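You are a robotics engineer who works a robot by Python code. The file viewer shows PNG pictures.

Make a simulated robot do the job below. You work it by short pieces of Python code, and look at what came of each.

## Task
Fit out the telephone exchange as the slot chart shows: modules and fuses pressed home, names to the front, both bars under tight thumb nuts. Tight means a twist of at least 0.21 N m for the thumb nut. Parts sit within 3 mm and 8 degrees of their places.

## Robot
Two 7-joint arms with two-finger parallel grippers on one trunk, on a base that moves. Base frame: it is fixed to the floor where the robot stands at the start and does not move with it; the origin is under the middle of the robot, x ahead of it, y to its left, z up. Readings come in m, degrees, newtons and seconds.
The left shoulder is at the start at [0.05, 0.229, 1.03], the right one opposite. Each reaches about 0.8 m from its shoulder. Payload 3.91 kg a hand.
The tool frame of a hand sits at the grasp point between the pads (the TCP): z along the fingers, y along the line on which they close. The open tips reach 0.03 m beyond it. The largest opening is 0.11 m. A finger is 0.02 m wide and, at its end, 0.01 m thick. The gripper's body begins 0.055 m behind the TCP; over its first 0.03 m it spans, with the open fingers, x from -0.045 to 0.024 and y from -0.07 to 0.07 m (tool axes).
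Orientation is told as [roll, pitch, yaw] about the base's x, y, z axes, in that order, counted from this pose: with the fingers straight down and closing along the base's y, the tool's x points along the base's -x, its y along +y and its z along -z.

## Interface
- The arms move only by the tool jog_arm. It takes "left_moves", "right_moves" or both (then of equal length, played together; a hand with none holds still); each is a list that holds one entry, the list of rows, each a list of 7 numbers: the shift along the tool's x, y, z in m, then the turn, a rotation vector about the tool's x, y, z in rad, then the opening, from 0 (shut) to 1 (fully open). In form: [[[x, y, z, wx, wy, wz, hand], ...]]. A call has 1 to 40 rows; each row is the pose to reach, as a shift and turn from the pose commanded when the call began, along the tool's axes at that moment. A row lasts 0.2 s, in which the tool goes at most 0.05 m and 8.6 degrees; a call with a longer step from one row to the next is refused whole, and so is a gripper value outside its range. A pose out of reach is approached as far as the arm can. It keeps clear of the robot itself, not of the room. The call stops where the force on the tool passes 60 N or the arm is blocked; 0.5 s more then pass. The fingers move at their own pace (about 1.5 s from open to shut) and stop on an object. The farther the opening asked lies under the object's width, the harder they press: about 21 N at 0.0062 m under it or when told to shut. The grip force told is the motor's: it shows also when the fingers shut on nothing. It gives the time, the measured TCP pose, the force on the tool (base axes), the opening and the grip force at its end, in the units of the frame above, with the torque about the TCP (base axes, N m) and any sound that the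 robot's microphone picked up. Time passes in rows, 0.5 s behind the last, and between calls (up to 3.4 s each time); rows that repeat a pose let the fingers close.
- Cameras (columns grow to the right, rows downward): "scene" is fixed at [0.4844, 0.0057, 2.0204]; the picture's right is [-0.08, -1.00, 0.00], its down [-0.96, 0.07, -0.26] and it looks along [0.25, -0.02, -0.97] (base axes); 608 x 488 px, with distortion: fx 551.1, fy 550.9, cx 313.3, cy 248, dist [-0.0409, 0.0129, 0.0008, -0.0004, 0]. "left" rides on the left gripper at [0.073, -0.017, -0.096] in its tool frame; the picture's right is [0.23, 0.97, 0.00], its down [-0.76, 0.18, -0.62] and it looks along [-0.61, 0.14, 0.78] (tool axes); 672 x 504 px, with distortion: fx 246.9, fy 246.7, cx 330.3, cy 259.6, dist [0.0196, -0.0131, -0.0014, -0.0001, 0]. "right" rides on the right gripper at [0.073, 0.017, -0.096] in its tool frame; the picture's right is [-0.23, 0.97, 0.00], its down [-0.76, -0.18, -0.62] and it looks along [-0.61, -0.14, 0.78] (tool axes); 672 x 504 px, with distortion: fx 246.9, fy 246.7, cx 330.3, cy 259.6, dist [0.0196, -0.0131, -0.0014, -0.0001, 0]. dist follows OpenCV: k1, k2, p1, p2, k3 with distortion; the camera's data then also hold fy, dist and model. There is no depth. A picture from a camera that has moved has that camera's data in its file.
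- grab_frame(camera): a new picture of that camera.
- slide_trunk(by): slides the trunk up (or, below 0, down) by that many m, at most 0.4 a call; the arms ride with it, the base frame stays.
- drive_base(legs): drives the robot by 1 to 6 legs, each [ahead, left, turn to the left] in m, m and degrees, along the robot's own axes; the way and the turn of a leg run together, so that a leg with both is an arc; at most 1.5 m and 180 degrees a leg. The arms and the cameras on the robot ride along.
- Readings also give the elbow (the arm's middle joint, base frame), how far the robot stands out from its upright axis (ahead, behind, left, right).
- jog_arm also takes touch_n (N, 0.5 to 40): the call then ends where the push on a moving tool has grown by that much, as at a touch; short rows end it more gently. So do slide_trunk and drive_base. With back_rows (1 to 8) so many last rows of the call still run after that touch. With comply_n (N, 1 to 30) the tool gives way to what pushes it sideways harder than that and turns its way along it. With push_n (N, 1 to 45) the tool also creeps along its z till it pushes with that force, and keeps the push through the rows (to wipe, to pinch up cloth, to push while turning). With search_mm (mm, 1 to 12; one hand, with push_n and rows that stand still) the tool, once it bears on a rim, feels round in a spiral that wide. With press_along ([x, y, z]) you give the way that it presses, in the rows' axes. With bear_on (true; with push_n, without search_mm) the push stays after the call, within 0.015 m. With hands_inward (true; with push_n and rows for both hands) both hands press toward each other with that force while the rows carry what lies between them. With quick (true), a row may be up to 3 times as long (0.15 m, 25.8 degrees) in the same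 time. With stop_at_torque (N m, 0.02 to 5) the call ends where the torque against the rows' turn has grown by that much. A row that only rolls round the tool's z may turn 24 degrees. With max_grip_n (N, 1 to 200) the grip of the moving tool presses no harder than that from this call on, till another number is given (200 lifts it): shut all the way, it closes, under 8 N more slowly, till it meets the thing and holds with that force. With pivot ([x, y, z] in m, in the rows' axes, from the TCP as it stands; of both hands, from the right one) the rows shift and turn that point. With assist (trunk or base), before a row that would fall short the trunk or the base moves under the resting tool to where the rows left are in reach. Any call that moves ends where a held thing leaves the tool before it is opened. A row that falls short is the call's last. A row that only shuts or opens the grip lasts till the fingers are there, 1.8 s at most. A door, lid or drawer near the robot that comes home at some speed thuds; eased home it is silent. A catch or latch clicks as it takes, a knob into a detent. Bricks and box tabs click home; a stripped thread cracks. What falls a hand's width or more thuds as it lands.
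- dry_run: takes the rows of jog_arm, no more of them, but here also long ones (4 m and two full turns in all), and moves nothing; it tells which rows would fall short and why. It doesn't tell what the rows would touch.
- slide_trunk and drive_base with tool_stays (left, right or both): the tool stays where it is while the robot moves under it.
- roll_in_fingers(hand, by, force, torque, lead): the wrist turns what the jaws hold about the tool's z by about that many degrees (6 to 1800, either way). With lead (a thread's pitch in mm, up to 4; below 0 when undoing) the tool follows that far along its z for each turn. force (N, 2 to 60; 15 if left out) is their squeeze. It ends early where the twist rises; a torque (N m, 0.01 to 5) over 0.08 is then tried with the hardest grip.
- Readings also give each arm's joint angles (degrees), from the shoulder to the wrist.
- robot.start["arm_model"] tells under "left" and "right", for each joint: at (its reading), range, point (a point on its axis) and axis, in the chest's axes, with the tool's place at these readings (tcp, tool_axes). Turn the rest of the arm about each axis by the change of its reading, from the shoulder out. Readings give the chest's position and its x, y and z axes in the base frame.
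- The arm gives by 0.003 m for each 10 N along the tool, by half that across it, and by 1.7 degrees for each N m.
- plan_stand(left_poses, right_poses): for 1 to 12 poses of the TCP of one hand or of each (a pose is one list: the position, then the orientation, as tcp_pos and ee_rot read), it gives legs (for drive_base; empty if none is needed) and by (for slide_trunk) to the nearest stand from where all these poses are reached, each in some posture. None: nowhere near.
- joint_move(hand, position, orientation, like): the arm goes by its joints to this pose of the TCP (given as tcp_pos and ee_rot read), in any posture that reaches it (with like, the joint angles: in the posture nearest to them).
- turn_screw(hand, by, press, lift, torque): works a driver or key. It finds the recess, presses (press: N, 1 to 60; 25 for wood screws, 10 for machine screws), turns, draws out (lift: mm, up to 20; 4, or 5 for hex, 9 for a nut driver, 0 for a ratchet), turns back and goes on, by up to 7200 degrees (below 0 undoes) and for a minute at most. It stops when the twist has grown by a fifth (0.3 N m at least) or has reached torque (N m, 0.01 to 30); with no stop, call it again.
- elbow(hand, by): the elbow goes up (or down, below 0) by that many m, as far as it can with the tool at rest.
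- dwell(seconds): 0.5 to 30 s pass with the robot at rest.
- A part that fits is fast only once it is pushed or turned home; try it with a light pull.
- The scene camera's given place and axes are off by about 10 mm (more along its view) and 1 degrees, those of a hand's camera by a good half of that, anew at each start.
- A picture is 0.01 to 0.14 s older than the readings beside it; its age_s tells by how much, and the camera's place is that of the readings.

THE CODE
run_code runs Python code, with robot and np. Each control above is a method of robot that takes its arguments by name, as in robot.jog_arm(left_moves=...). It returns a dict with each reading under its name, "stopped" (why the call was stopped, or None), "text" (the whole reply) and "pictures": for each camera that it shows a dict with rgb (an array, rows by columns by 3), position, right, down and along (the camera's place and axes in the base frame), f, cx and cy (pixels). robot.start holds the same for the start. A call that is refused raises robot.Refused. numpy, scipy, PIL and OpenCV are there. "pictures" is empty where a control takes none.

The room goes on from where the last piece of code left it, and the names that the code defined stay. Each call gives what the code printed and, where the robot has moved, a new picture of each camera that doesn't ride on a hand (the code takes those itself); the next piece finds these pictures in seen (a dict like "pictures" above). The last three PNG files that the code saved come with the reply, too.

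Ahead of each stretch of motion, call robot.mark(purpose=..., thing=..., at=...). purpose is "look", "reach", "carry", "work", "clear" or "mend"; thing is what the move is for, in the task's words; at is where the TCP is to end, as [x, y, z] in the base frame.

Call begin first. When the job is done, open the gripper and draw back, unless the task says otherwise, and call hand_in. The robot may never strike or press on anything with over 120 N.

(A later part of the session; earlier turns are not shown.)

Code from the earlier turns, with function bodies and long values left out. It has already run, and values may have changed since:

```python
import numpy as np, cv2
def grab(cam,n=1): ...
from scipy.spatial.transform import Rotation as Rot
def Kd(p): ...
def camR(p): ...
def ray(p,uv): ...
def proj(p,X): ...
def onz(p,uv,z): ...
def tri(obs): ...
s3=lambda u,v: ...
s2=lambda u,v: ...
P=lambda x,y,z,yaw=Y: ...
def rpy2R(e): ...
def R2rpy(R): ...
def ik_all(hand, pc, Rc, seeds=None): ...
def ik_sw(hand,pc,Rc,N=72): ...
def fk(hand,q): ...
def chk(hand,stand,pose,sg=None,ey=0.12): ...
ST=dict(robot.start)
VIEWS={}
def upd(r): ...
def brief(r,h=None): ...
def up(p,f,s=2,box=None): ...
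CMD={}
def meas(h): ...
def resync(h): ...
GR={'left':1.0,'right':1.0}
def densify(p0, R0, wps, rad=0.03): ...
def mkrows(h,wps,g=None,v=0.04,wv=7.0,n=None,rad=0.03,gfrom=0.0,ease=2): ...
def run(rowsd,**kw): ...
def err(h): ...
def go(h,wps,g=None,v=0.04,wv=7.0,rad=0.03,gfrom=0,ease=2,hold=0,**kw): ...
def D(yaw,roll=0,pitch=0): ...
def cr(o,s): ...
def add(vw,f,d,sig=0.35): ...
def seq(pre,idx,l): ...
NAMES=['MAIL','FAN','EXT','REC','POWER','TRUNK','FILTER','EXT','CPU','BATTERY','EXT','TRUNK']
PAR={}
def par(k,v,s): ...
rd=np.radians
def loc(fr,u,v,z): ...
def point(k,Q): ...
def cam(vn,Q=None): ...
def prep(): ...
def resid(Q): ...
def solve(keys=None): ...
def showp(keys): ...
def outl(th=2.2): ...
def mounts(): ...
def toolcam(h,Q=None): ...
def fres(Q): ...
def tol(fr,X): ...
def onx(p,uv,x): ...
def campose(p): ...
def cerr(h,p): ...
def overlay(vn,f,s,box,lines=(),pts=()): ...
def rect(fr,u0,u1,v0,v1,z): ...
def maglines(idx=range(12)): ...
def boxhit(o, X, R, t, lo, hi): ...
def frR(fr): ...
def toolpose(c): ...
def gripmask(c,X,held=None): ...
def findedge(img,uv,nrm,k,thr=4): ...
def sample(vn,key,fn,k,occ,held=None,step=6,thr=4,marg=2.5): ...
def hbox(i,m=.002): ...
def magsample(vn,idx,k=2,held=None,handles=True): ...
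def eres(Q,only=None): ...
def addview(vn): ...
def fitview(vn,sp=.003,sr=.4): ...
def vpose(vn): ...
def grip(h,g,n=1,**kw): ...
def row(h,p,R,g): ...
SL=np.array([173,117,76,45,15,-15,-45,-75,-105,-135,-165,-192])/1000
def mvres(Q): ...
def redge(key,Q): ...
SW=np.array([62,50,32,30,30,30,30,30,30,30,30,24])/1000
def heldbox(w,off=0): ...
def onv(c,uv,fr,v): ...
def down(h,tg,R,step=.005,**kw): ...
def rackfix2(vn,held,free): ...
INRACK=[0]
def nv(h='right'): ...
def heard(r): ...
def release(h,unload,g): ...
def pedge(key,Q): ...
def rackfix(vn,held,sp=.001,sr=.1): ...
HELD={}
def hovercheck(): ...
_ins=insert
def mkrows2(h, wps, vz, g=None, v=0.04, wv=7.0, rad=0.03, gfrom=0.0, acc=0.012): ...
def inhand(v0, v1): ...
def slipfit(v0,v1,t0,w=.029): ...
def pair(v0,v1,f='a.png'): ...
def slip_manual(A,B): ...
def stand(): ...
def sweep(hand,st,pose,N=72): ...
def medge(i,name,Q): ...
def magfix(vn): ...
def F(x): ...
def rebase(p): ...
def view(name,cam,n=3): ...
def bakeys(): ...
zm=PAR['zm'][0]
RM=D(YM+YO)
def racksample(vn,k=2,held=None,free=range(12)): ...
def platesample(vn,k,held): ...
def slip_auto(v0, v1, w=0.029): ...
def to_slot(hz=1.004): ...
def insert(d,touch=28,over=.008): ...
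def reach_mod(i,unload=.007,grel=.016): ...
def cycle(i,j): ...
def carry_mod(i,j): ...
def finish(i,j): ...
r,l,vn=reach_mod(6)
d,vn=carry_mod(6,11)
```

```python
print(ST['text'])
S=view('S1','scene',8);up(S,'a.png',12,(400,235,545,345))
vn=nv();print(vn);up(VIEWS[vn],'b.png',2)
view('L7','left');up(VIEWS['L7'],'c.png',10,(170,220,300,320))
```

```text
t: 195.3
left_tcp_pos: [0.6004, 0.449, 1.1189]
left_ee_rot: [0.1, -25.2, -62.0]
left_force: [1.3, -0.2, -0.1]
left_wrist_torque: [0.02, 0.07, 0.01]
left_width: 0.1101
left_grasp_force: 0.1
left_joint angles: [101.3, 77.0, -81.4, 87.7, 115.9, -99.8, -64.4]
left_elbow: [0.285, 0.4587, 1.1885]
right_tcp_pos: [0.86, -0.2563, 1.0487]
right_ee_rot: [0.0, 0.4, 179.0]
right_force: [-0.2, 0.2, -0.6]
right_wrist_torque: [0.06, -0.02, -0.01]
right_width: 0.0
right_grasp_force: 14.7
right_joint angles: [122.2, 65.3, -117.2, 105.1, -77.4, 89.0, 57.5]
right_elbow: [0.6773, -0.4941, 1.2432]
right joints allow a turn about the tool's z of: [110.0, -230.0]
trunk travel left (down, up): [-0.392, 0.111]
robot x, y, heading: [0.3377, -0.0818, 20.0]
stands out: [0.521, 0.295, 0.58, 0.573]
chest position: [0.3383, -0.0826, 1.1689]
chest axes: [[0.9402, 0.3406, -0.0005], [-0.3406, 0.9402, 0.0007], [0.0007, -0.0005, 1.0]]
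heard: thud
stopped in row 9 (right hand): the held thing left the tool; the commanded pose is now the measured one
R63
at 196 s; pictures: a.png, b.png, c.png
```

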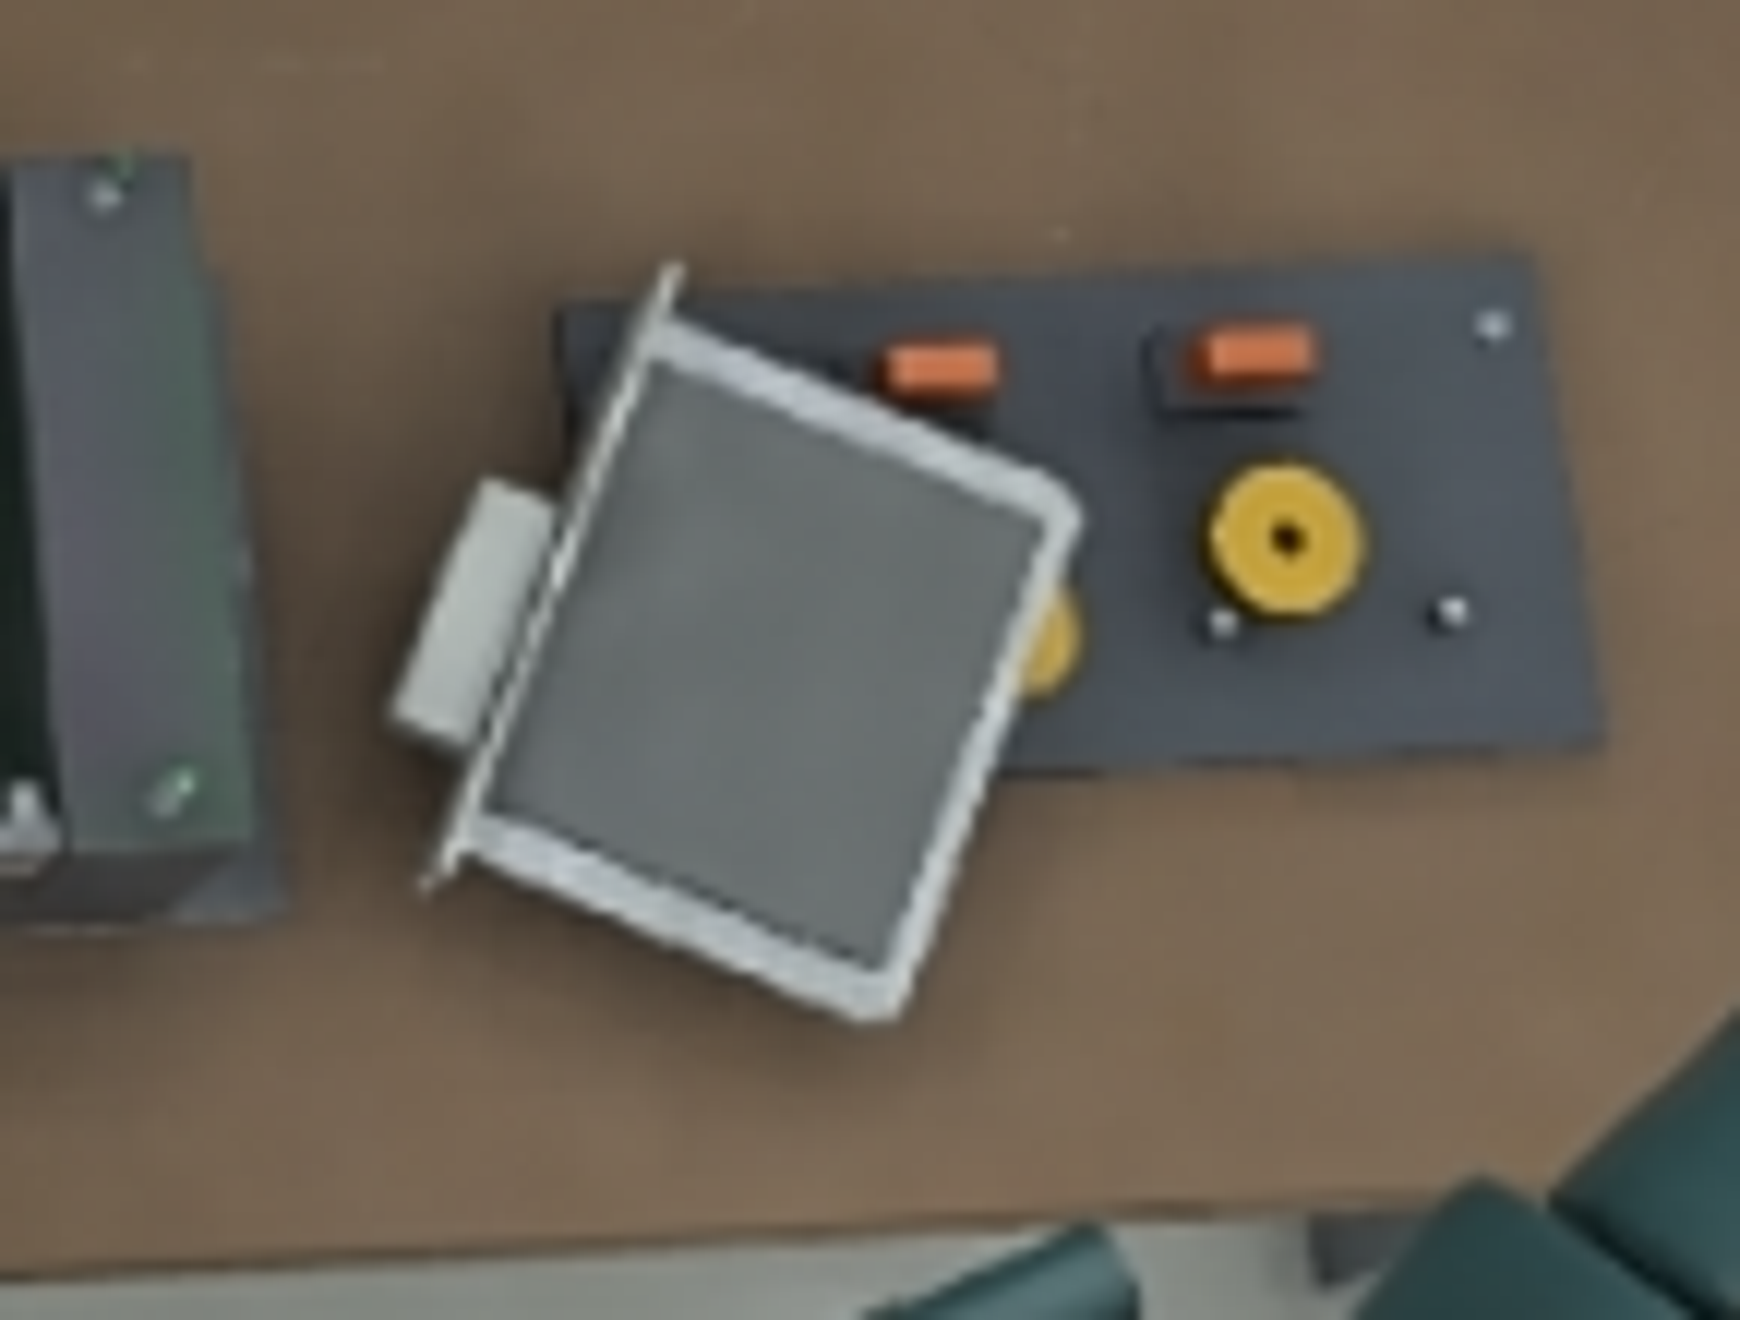

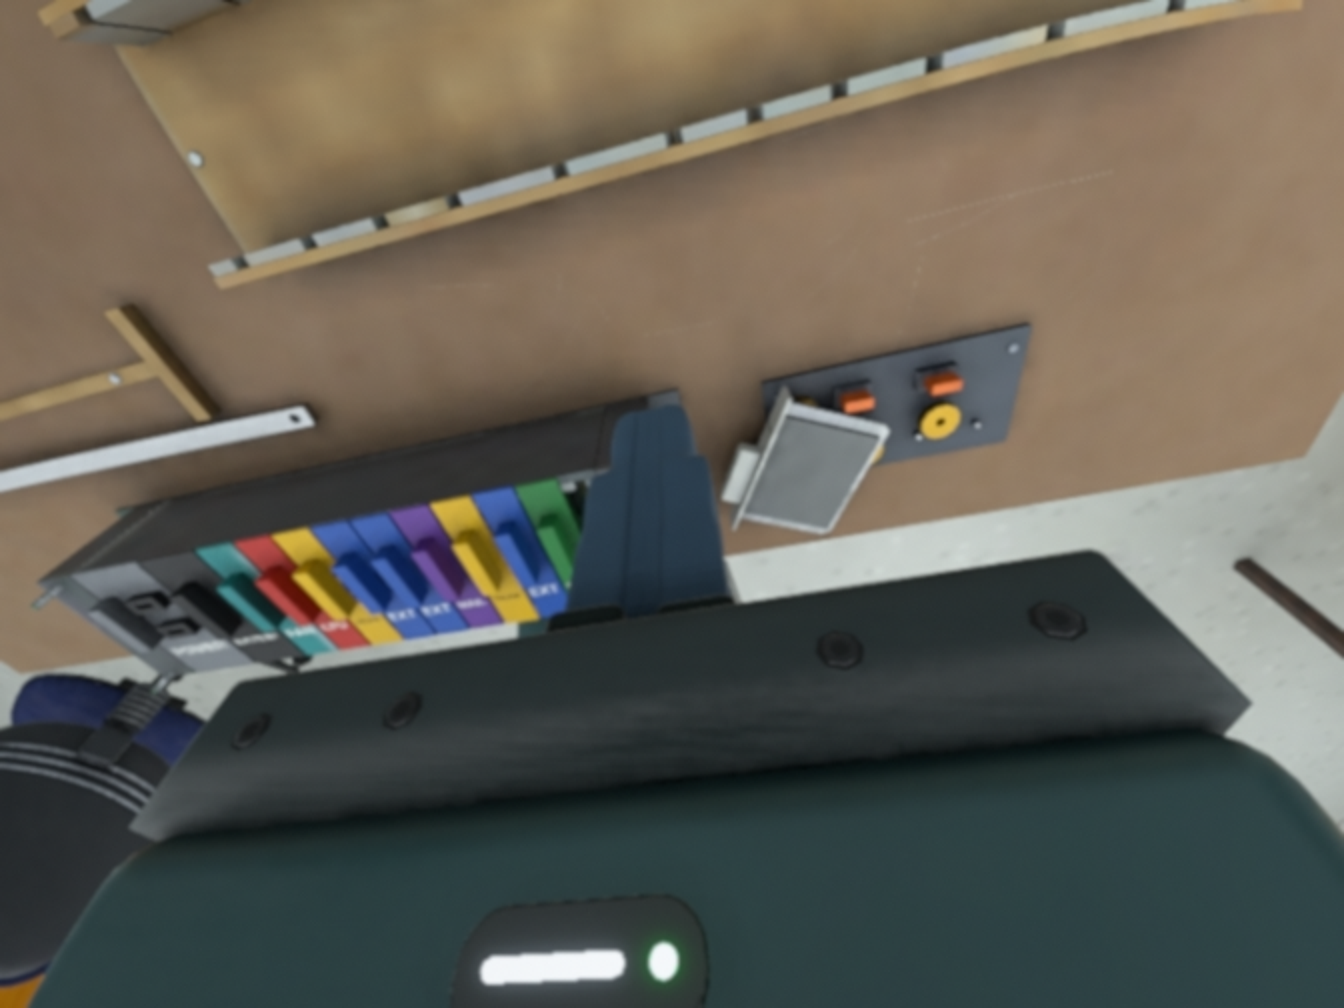

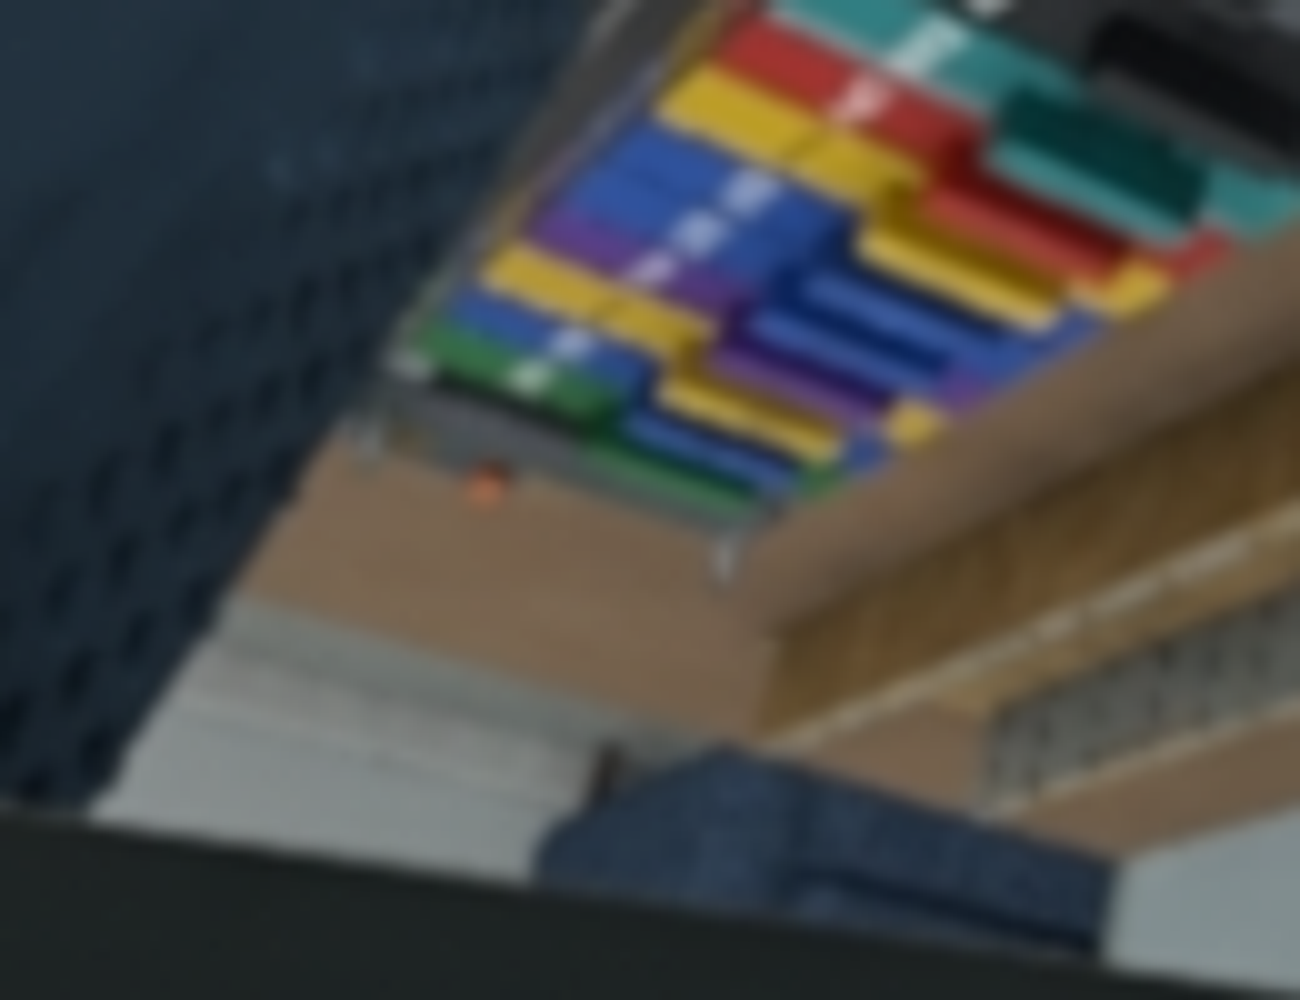

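```python
up(VIEWS['R63'],'a.png',12,(345,170,495,280));up(VIEWS['R44'],'b.png',6,(0,150,180,340))
```

```text
at 196 s; pictures: a.png, b.png
```

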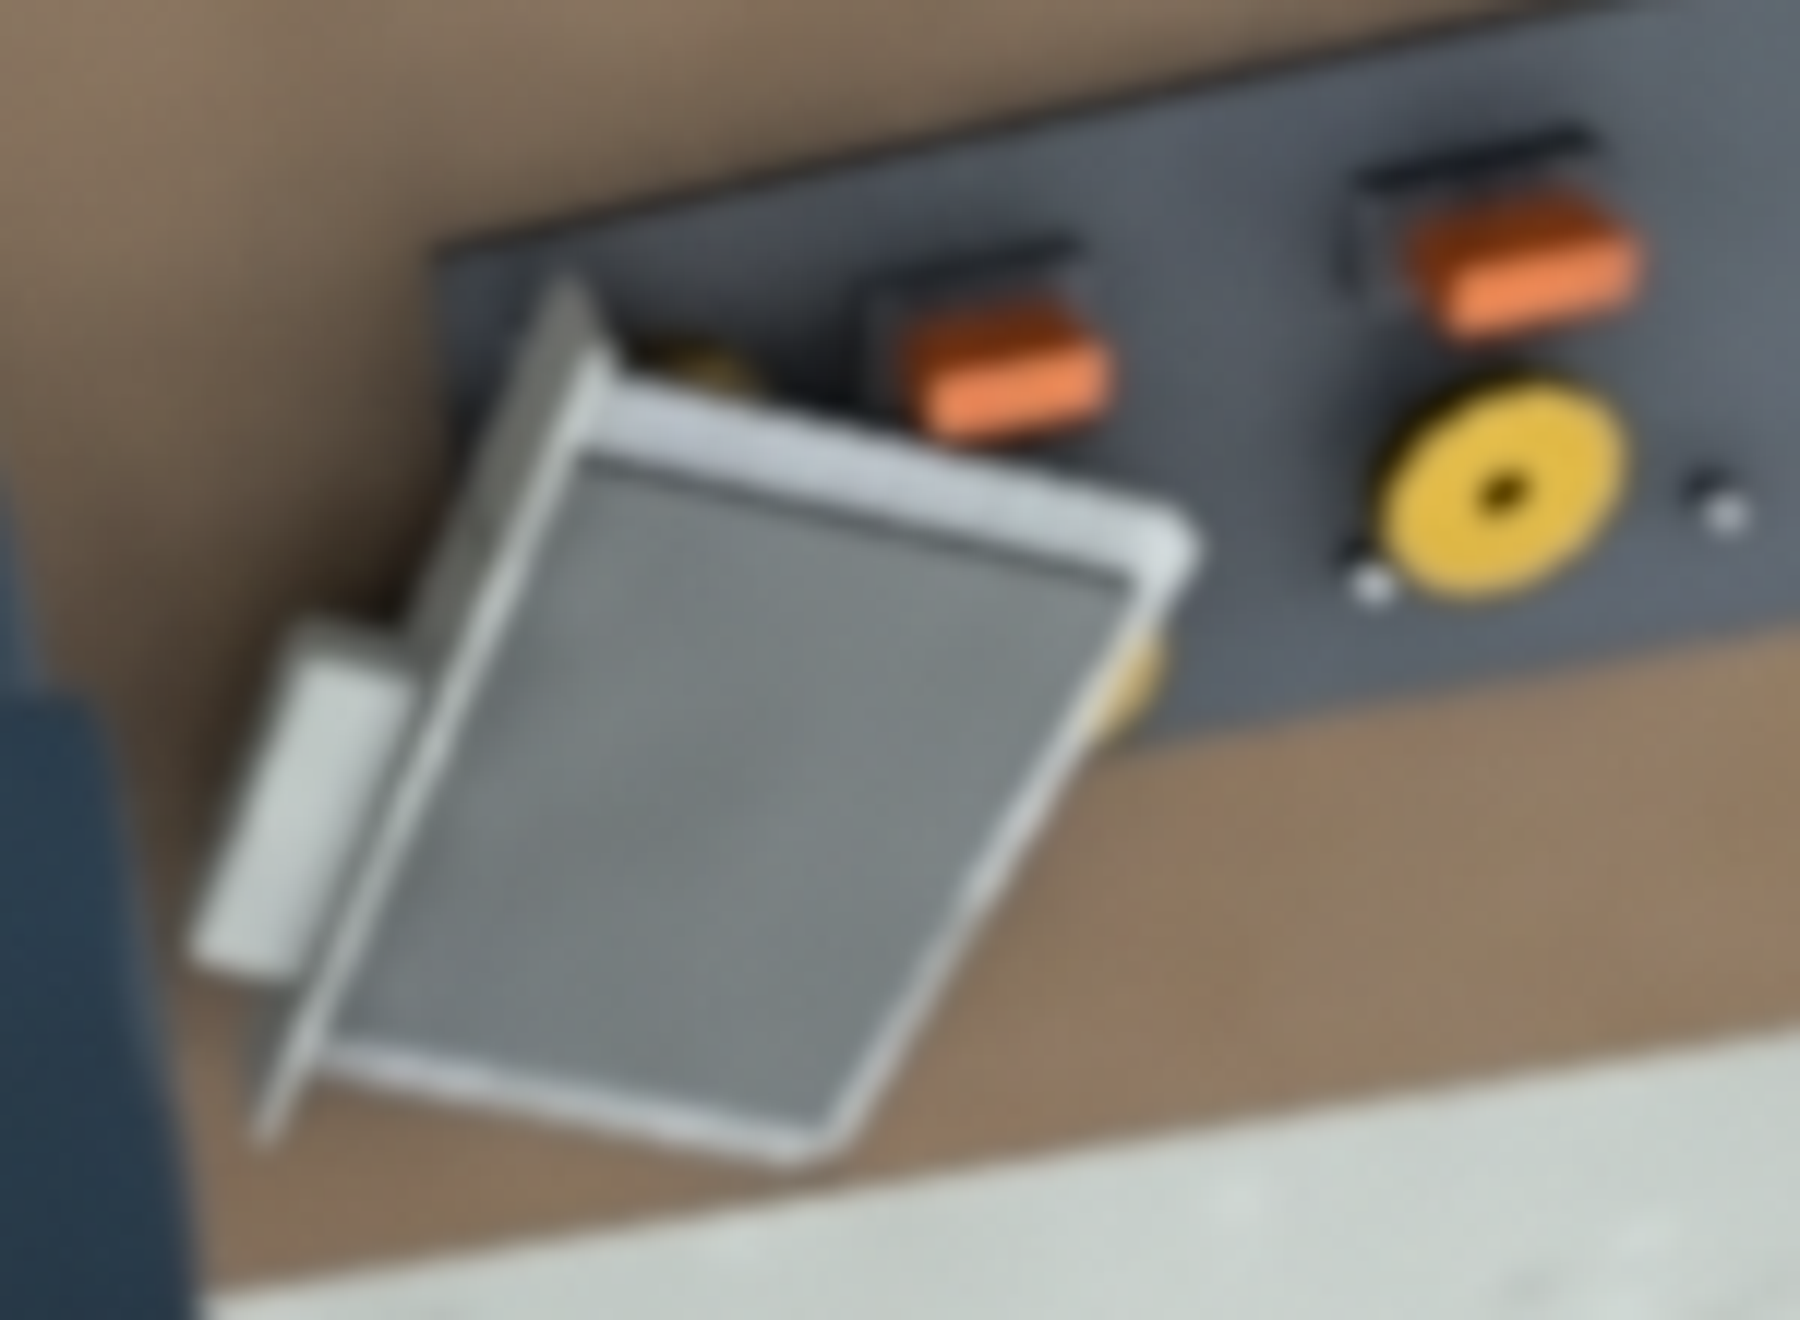

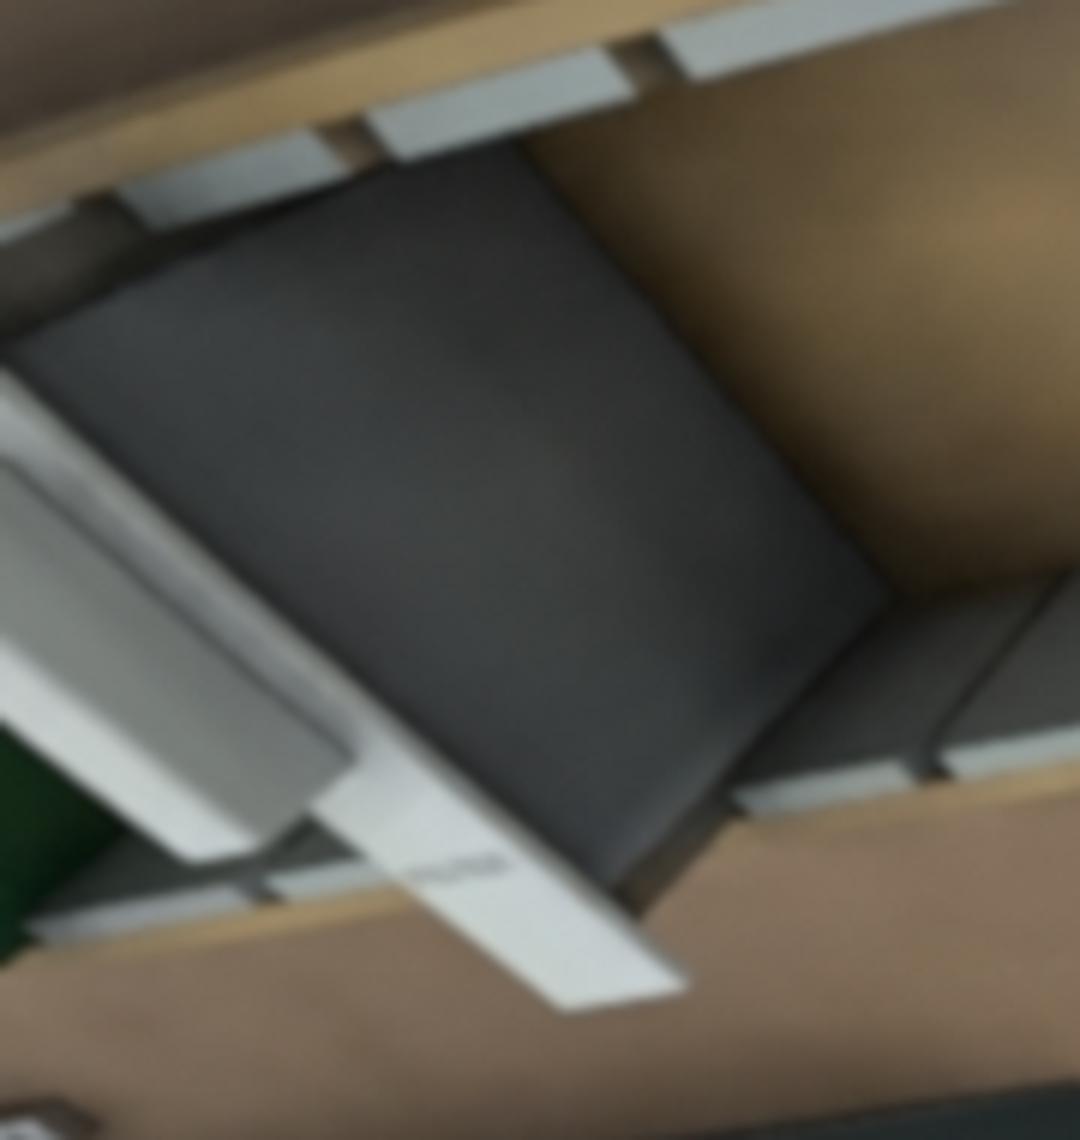

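```python
a=cr((400,235),12);b=cr((345,170),12)
addview('R63')
ref={'nutC':b(1505,492),'trBR':s2(1030,324)}
print('check nutC',proj(cam('R63'),PAR['nutC'])[0]-b(1505,492),proj(cam('S1'),PAR['nutC'])[0]-a(1288,538), 'stFL',proj(cam('R63'),point('stFL',PAR))[0]-s2(36,603))
FP={'pF':(a(680,265),b(605,352)),'pB':(a(426,889),b(262,1143)),'hF':(a(487,480),b(303,652)),'hB':(a(393,716),b(190,957)),
 'bFb':(a(1048,517),b(1138,590)),'bBb':(a(873,965),b(820,1133)),'bFt':(a(655,357),b(577,470)),'bBt':(a(483,805),b(333,1035)),
 'cF':(a(1082,512),b(1203,548)),'cB':(a(897,1015),b(838,1147)),'fuse1':(a(943,365),b(1018,393)),'fuse2':(a(1260,350),b(1545,282))}
for k,(p1,p2) in FP.items(): print(k,*tri([(cam('S1'),p1),(cam('R63'),p2)]))
print([ (k,PAR[k]) for k in('nutA','nutB','nutC','nutD','trFL','trFR','tabFL','tabBR','b1L','b1R','b2R')])
# holder guide height
c=cam('R63');print('mag front notch',[tol(PAR['mag'],onz(c,s2(933,66),z))[0] for z in(.835,.84,.845)],PAR['mv'])
```

```text
check nutC [ 1.0518 -1.4612] [-0.1209 -0.0214] stFL [60.8857 42.4611]
pF [ 0.7609 -0.3278  0.8194] [array([-0.4, -0. ]), array([0.7, 0. ])]
pB [ 0.6483 -0.2685  0.8154] [array([0.4, 0.1]), array([-0.5, -0.1])]
hF [ 0.7244 -0.2882  0.8114] [array([-0.6, -0.1]), array([0.8, 0.1])]
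hB [ 0.6812 -0.2655  0.8129] [array([-0.3, -0.1]), array([0.4, 0.1])]
bFb [ 0.7093 -0.3912  0.8139] [array([-0.5,  0.1]), array([ 0.8, -0. ])]
bBb [ 0.629  -0.3479  0.8141] [array([-0.,  0.]), array([0., 0.])]
bFt [ 0.7444 -0.3229  0.8154] [array([0., 0.]), array([-0., -0.])]
bBt [ 0.6633 -0.2814  0.8129] [array([0.3, 0. ]), array([-0.4, -0. ])]
cF [ 0.7107 -0.3999  0.8094] [array([-0.2,  0. ]), array([ 0.3, -0. ])]
cB [ 0.6203 -0.3521  0.8084] [array([-0.3,  0. ]), array([0.3, 0. ])]
fuse1 [ 0.7398 -0.3767  0.8124] [array([-0.3,  0. ]), array([ 0.6, -0. ])]
fuse2 [ 0.7386 -0.4371  0.8114] [array([-0.3,  0.1]), array([ 0.6, -0.1])]
[('nutA', array([ 0.6932, -0.3421,  0.7988])), ('nutB', array([ 0.6924, -0.3866,  0.799 ])), ('nutC', array([ 0.7051, -0.4418,  0.799 ])), ('nutD', array([ 0.736 , -0.3378,  0.7996])), ('trFL', array([ 0.6674, -0.312 ,  0.7831])), ('trFR', array([ 0.6646, -0.5013,  0.783 ])), ('tabFL', array([0.6035, 0.6308, 0.7779])), ('tabBR', array([ 1.2132, -0.7749,  0.7807])), ('b1L', array([0.8466, 0.4877, 0.8069])), ('b1R', array([0.8241, 0.0442, 0.7902])), ('b2R', array([ 1.0886, -0.4715,  0.79  ]))]
mag front notch [array([-0.0547, -0.1029,  0.835 ]), array([-0.0546, -0.1008,  0.84  ]), array([-0.0545, -0.0987,  0.845 ])] [ 0.2622  0.2194  0.176   0.134   0.0761  0.0183 -0.0207 -0.0598 -0.1016 -0.1536 -0.2057 -0.2476]
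at 196 s; pictures: none, as the robot has not moved
```

```python
def standpose(i,sgn,dz=.012,th=0):
    # sgn=+1: hand points to +y (name to the back); -1: points to -y
    fr=PAR['mag'];Rz=frR(fr)[0]
    z=np.array([0,sgn*np.cos(rd(th)),-np.sin(rd(th))]);x=np.array([0,sgn*np.sin(rd(th)),np.cos(rd(th))]);R=Rz@np.c_[x,np.cross(z,x),z]
    c=loc(fr,-sgn*.0125,PAR['mv'][i],zm+.0116+dz)
    return c-R[:,2]*.02,R
def best(hand,st,p,R):
    bx,by,hh,z=st;Rb=Rot.from_euler('z',hh,degrees=True).as_matrix()
    q,m,el=ik_sw(hand,Rb.T@(p-[bx,by,z]),Rb.T@R,72)
    if len(q)==0:return None
    out=[]
    for sg in(1,-1):
        mm=np.where((np.sign(q[:,5])==sg)&(q[:,0]>0)&(q[:,2]*(1 if hand=='right' else -1)<0)|((hand=='left')&(np.sign(q[:,5])==sg)&(q[:,0]>0)),m,-99);k=mm.argmax()
        out.append((int(mm[k]),np.round(q[k]).astype(int).tolist(),np.round(Rb@el[k]+[bx,by,z],2).tolist()))
    return out
st=stand()
for sgn in(1,-1):
    for i in(0,2,3,4,6,9,11):
        for z in(1.17,1.08):
            print(sgn,i,z,best('right',(*st[:3],z),*standpose(i,sgn,th=8)))
```

```text
1 0 1.17 [(54, [63, 42, -90, 56, 2, 53, -116], [0.73, -0.39, 1.06]), (46, [37, 26, -20, 56, 115, -68, 91], [0.68, -0.34, 0.96])]
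1 0 1.08 [(66, [64, 49, -76, 69, -15, 48, -98], [0.73, -0.42, 0.99]), (49, [40, 32, -22, 69, 115, -65, 106], [0.69, -0.37, 0.89])]
1 2 1.17 [(52, [60, 51, -86, 56, 0, 62, -116], [0.71, -0.43, 1.06]), (40, [33, 35, -18, 56, 122, -75, 88], [0.67, -0.39, 0.96])]
1 2 1.08 [(58, [70, 59, -87, 69, -3, 57, -106], [0.71, -0.46, 1.02]), (41, [34, 39, -13, 69, 118, -74, 103], [0.67, -0.41, 0.89])]
1 3 1.17 [(47, [60, 54, -88, 54, 2, 68, -117], [0.71, -0.45, 1.07]), (36, [32, 39, -18, 54, 125, -79, 85], [0.67, -0.41, 0.97])]
1 3 1.08 [(52, [71, 62, -90, 68, -1, 62, -108], [0.7, -0.48, 1.03]), (37, [33, 43, -12, 68, 123, -77, 101], [0.67, -0.43, 0.9])]
1 4 1.17 [(38, [57, 56, -84, 48, -1, 76, -117], [0.7, -0.46, 1.07]), (30, [33, 44, -19, 48, 130, -85, 81], [0.67, -0.43, 0.99])]
1 4 1.08 [(44, [73, 66, -96, 63, 2, 71, -110], [0.69, -0.49, 1.04]), (32, [32, 49, -12, 63, 128, -83, 96], [0.66, -0.45, 0.91])]
1 6 1.17 [(18, [57, 54, -88, 25, 2, 97, -119], [0.7, -0.45, 1.06]), (15, [68, 51, -131, 25, -144, -99, 54], [0.72, -0.44, 1.08])]
1 6 1.08 [(27, [67, 68, -88, 48, -1, 88, -110], [0.68, -0.5, 1.03]), (21, [38, 59, -25, 48, 143, -93, 85], [0.66, -0.49, 0.96])]
1 9 1.17 None
1 9 1.08 None
1 11 1.17 None
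1 11 1.08 None
-1 0 1.17 None
-1 0 1.08 None
-1 2 1.17 None
-1 2 1.08 None
-1 3 1.17 None
-1 3 1.08 None
-1 4 1.17 None
-1 4 1.08 None
-1 6 1.17 [(8, [54, 2, -1, 24, 104, 107, 104], [0.71, -0.2, 1.01]), (8, [54, 2, -1, 24, -76, -107, -76], [0.71, -0.2, 1.01])]
-1 6 1.08 [(4, [51, 2, 0, 48, 97, 110, 84], [0.71, -0.21, 0.9]), (4, [51, 2, 0, 48, -83, -110, -96], [0.71, -0.21, 0.9])]
-1 9 1.17 [(14, [42, 18, -4, 45, 115, 101, 95], [0.69, -0.29, 0.96]), (14, [42, 18, -4, 45, -65, -101, -85], [0.69, -0.29, 0.96])]
-1 9 1.08 [(10, [43, 19, -2, 60, 111, 104, 78], [0.7, -0.3, 0.88]), (10, [43, 19, -2, 60, -69, -104, -102], [0.7, -0.3, 0.88])]
-1 11 1.17 [(21, [39, 27, -4, 44, 122, 94, 95], [0.69, -0.35, 0.97]), (21, [39, 27, -4, 44, -58, -94, -85], [0.69, -0.35, 0.97])]
-1 11 1.08 [(15, [39, 32, -4, 60, 124, 100, 80], [0.69, -0.37, 0.89]), (15, [39, 32, -4, 60, -56, -100, -100], [0.69, -0.37, 0.89])]
at 196 s; pictures: none, as the robot has not moved
```

```python
h='right';resync(h);GR[h]=0.
wv_=np.array([.466,.885,0]);wv_/=np.linalg.norm(wv_);uv_=np.array([-wv_[1],wv_[0],0])
hc=np.array([.7028,-.2769,.807])-wv_*.0163   # handle's middle, at the plate's face
Rg=D(np.degrees(np.arctan2(wv_[1],wv_[0]))-180)
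gp=hc+wv_*.0118+[0,0,.0225]
hov=gp+[0,0,.04]
robot.mark(purpose='mend',thing='FILTER module',at=gp.tolist())
rows=mkrows2(h,[(np.r_[gp[:2],.99],Rg),(hov,Rg)],lambda p,u:1,g=.064/.11,v=.035,rad=.05,acc=.01)
print(len(rows),robot.dry_run(right_moves=[rows])['text'])
r=run({h:rows});brief(r,h);print(err(h))
vn=nv();print(vn);up(VIEWS[vn],'a.png',3,(20,0,660,360));S=view('S2','scene',3);up(S,'b.png',8,(370,190,560,350))
```

```text
16 every row is in reach
t=199.4 stop=None
 right: p=[0.7018, -0.2817, 0.8701] e=[0.4, 0.0, -117.7] F=[0.7, -0.7, 0.2] T=[-0.01, 0.0, 0.02] w=0.0647 g=0.1 q=[99.2, 83.3, -126.5, 136.5, -110.1, 70.8, 14.0]
(array([ 1.1 , -0.82,  0.6 ]), array([-0.19, -0.35,  0.07]))
R64
at 199 s; pictures: scene, a.png, b.png
```

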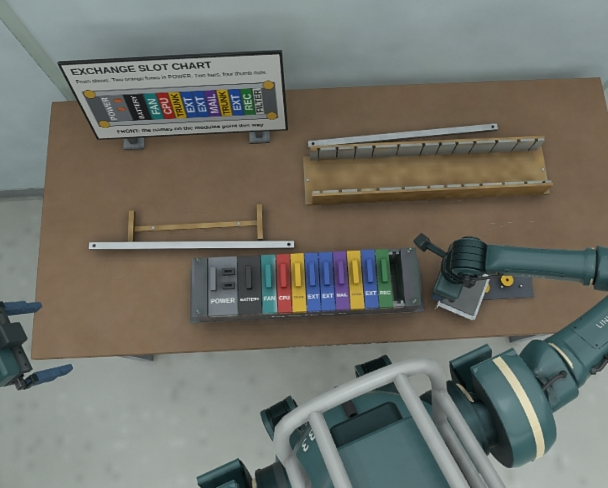

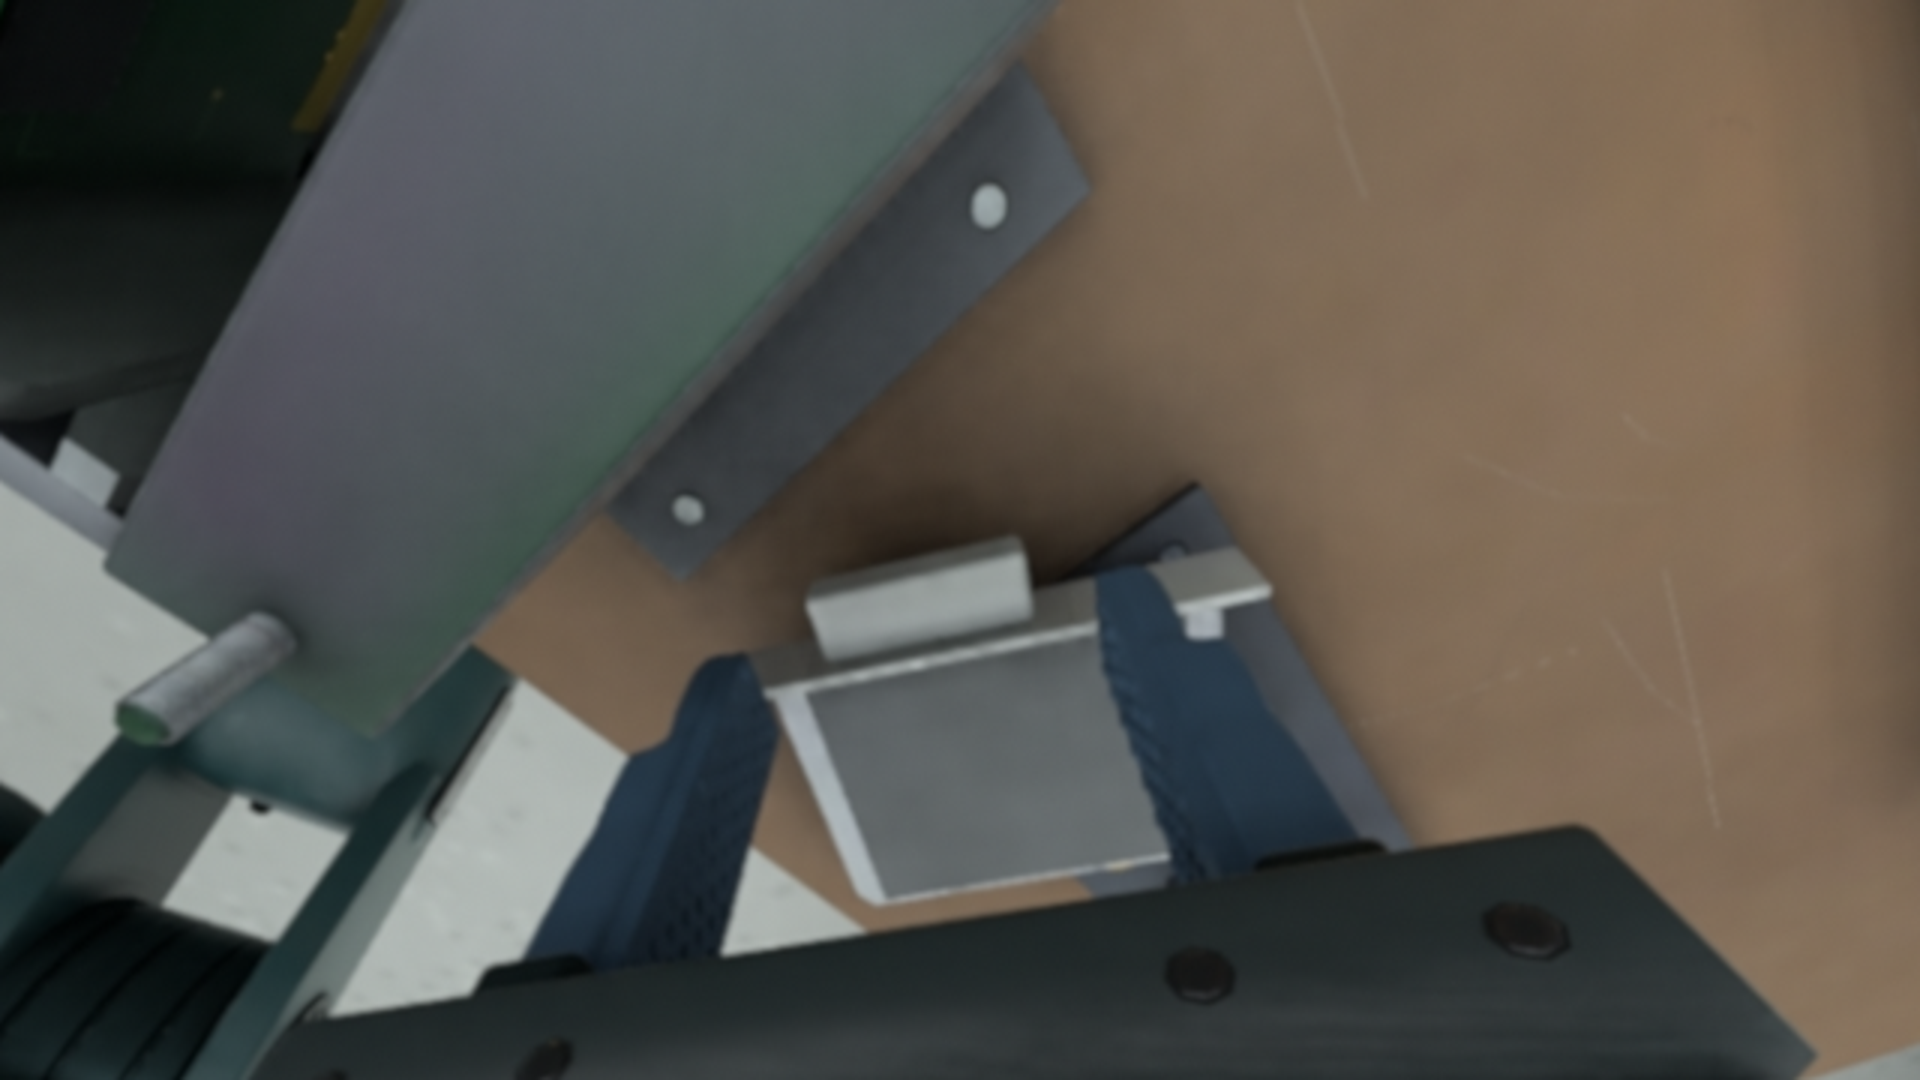

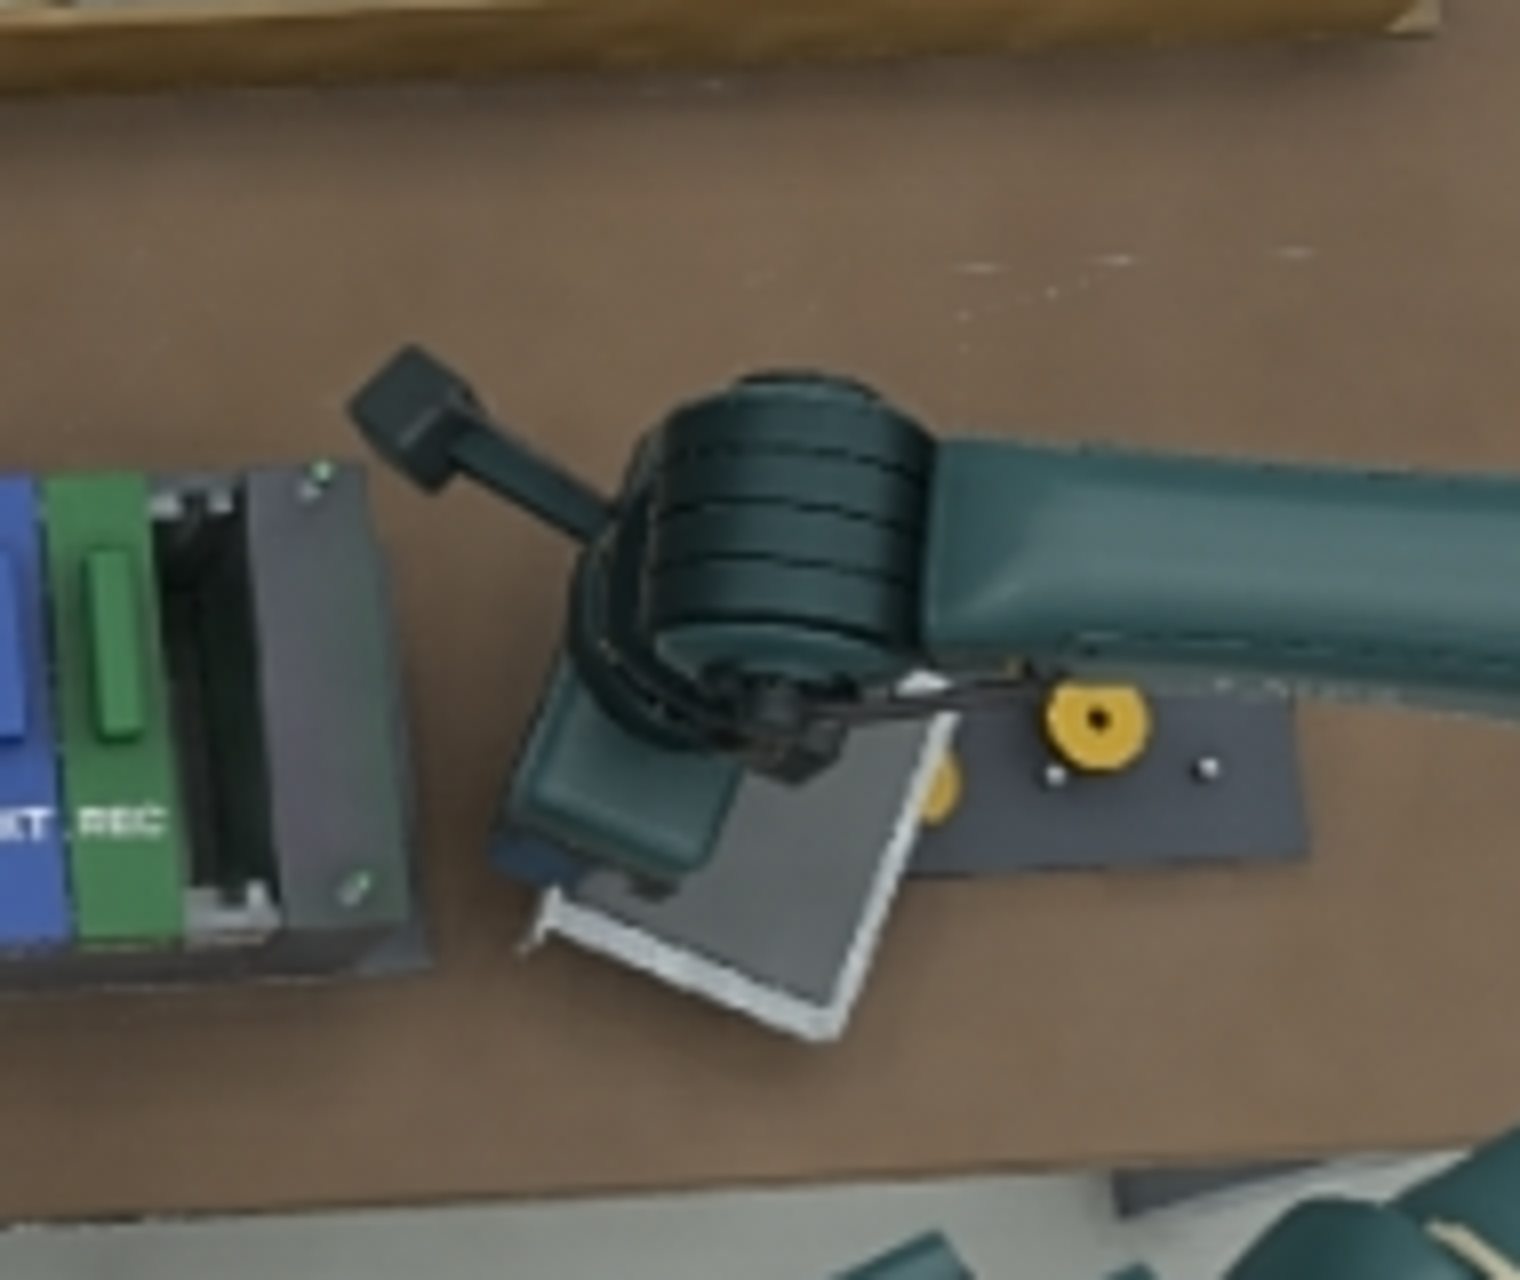

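```python
up(VIEWS['R64'],'a.png',9,(255,160,455,315))
```

```text
at 199 s; pictures: a.png
```

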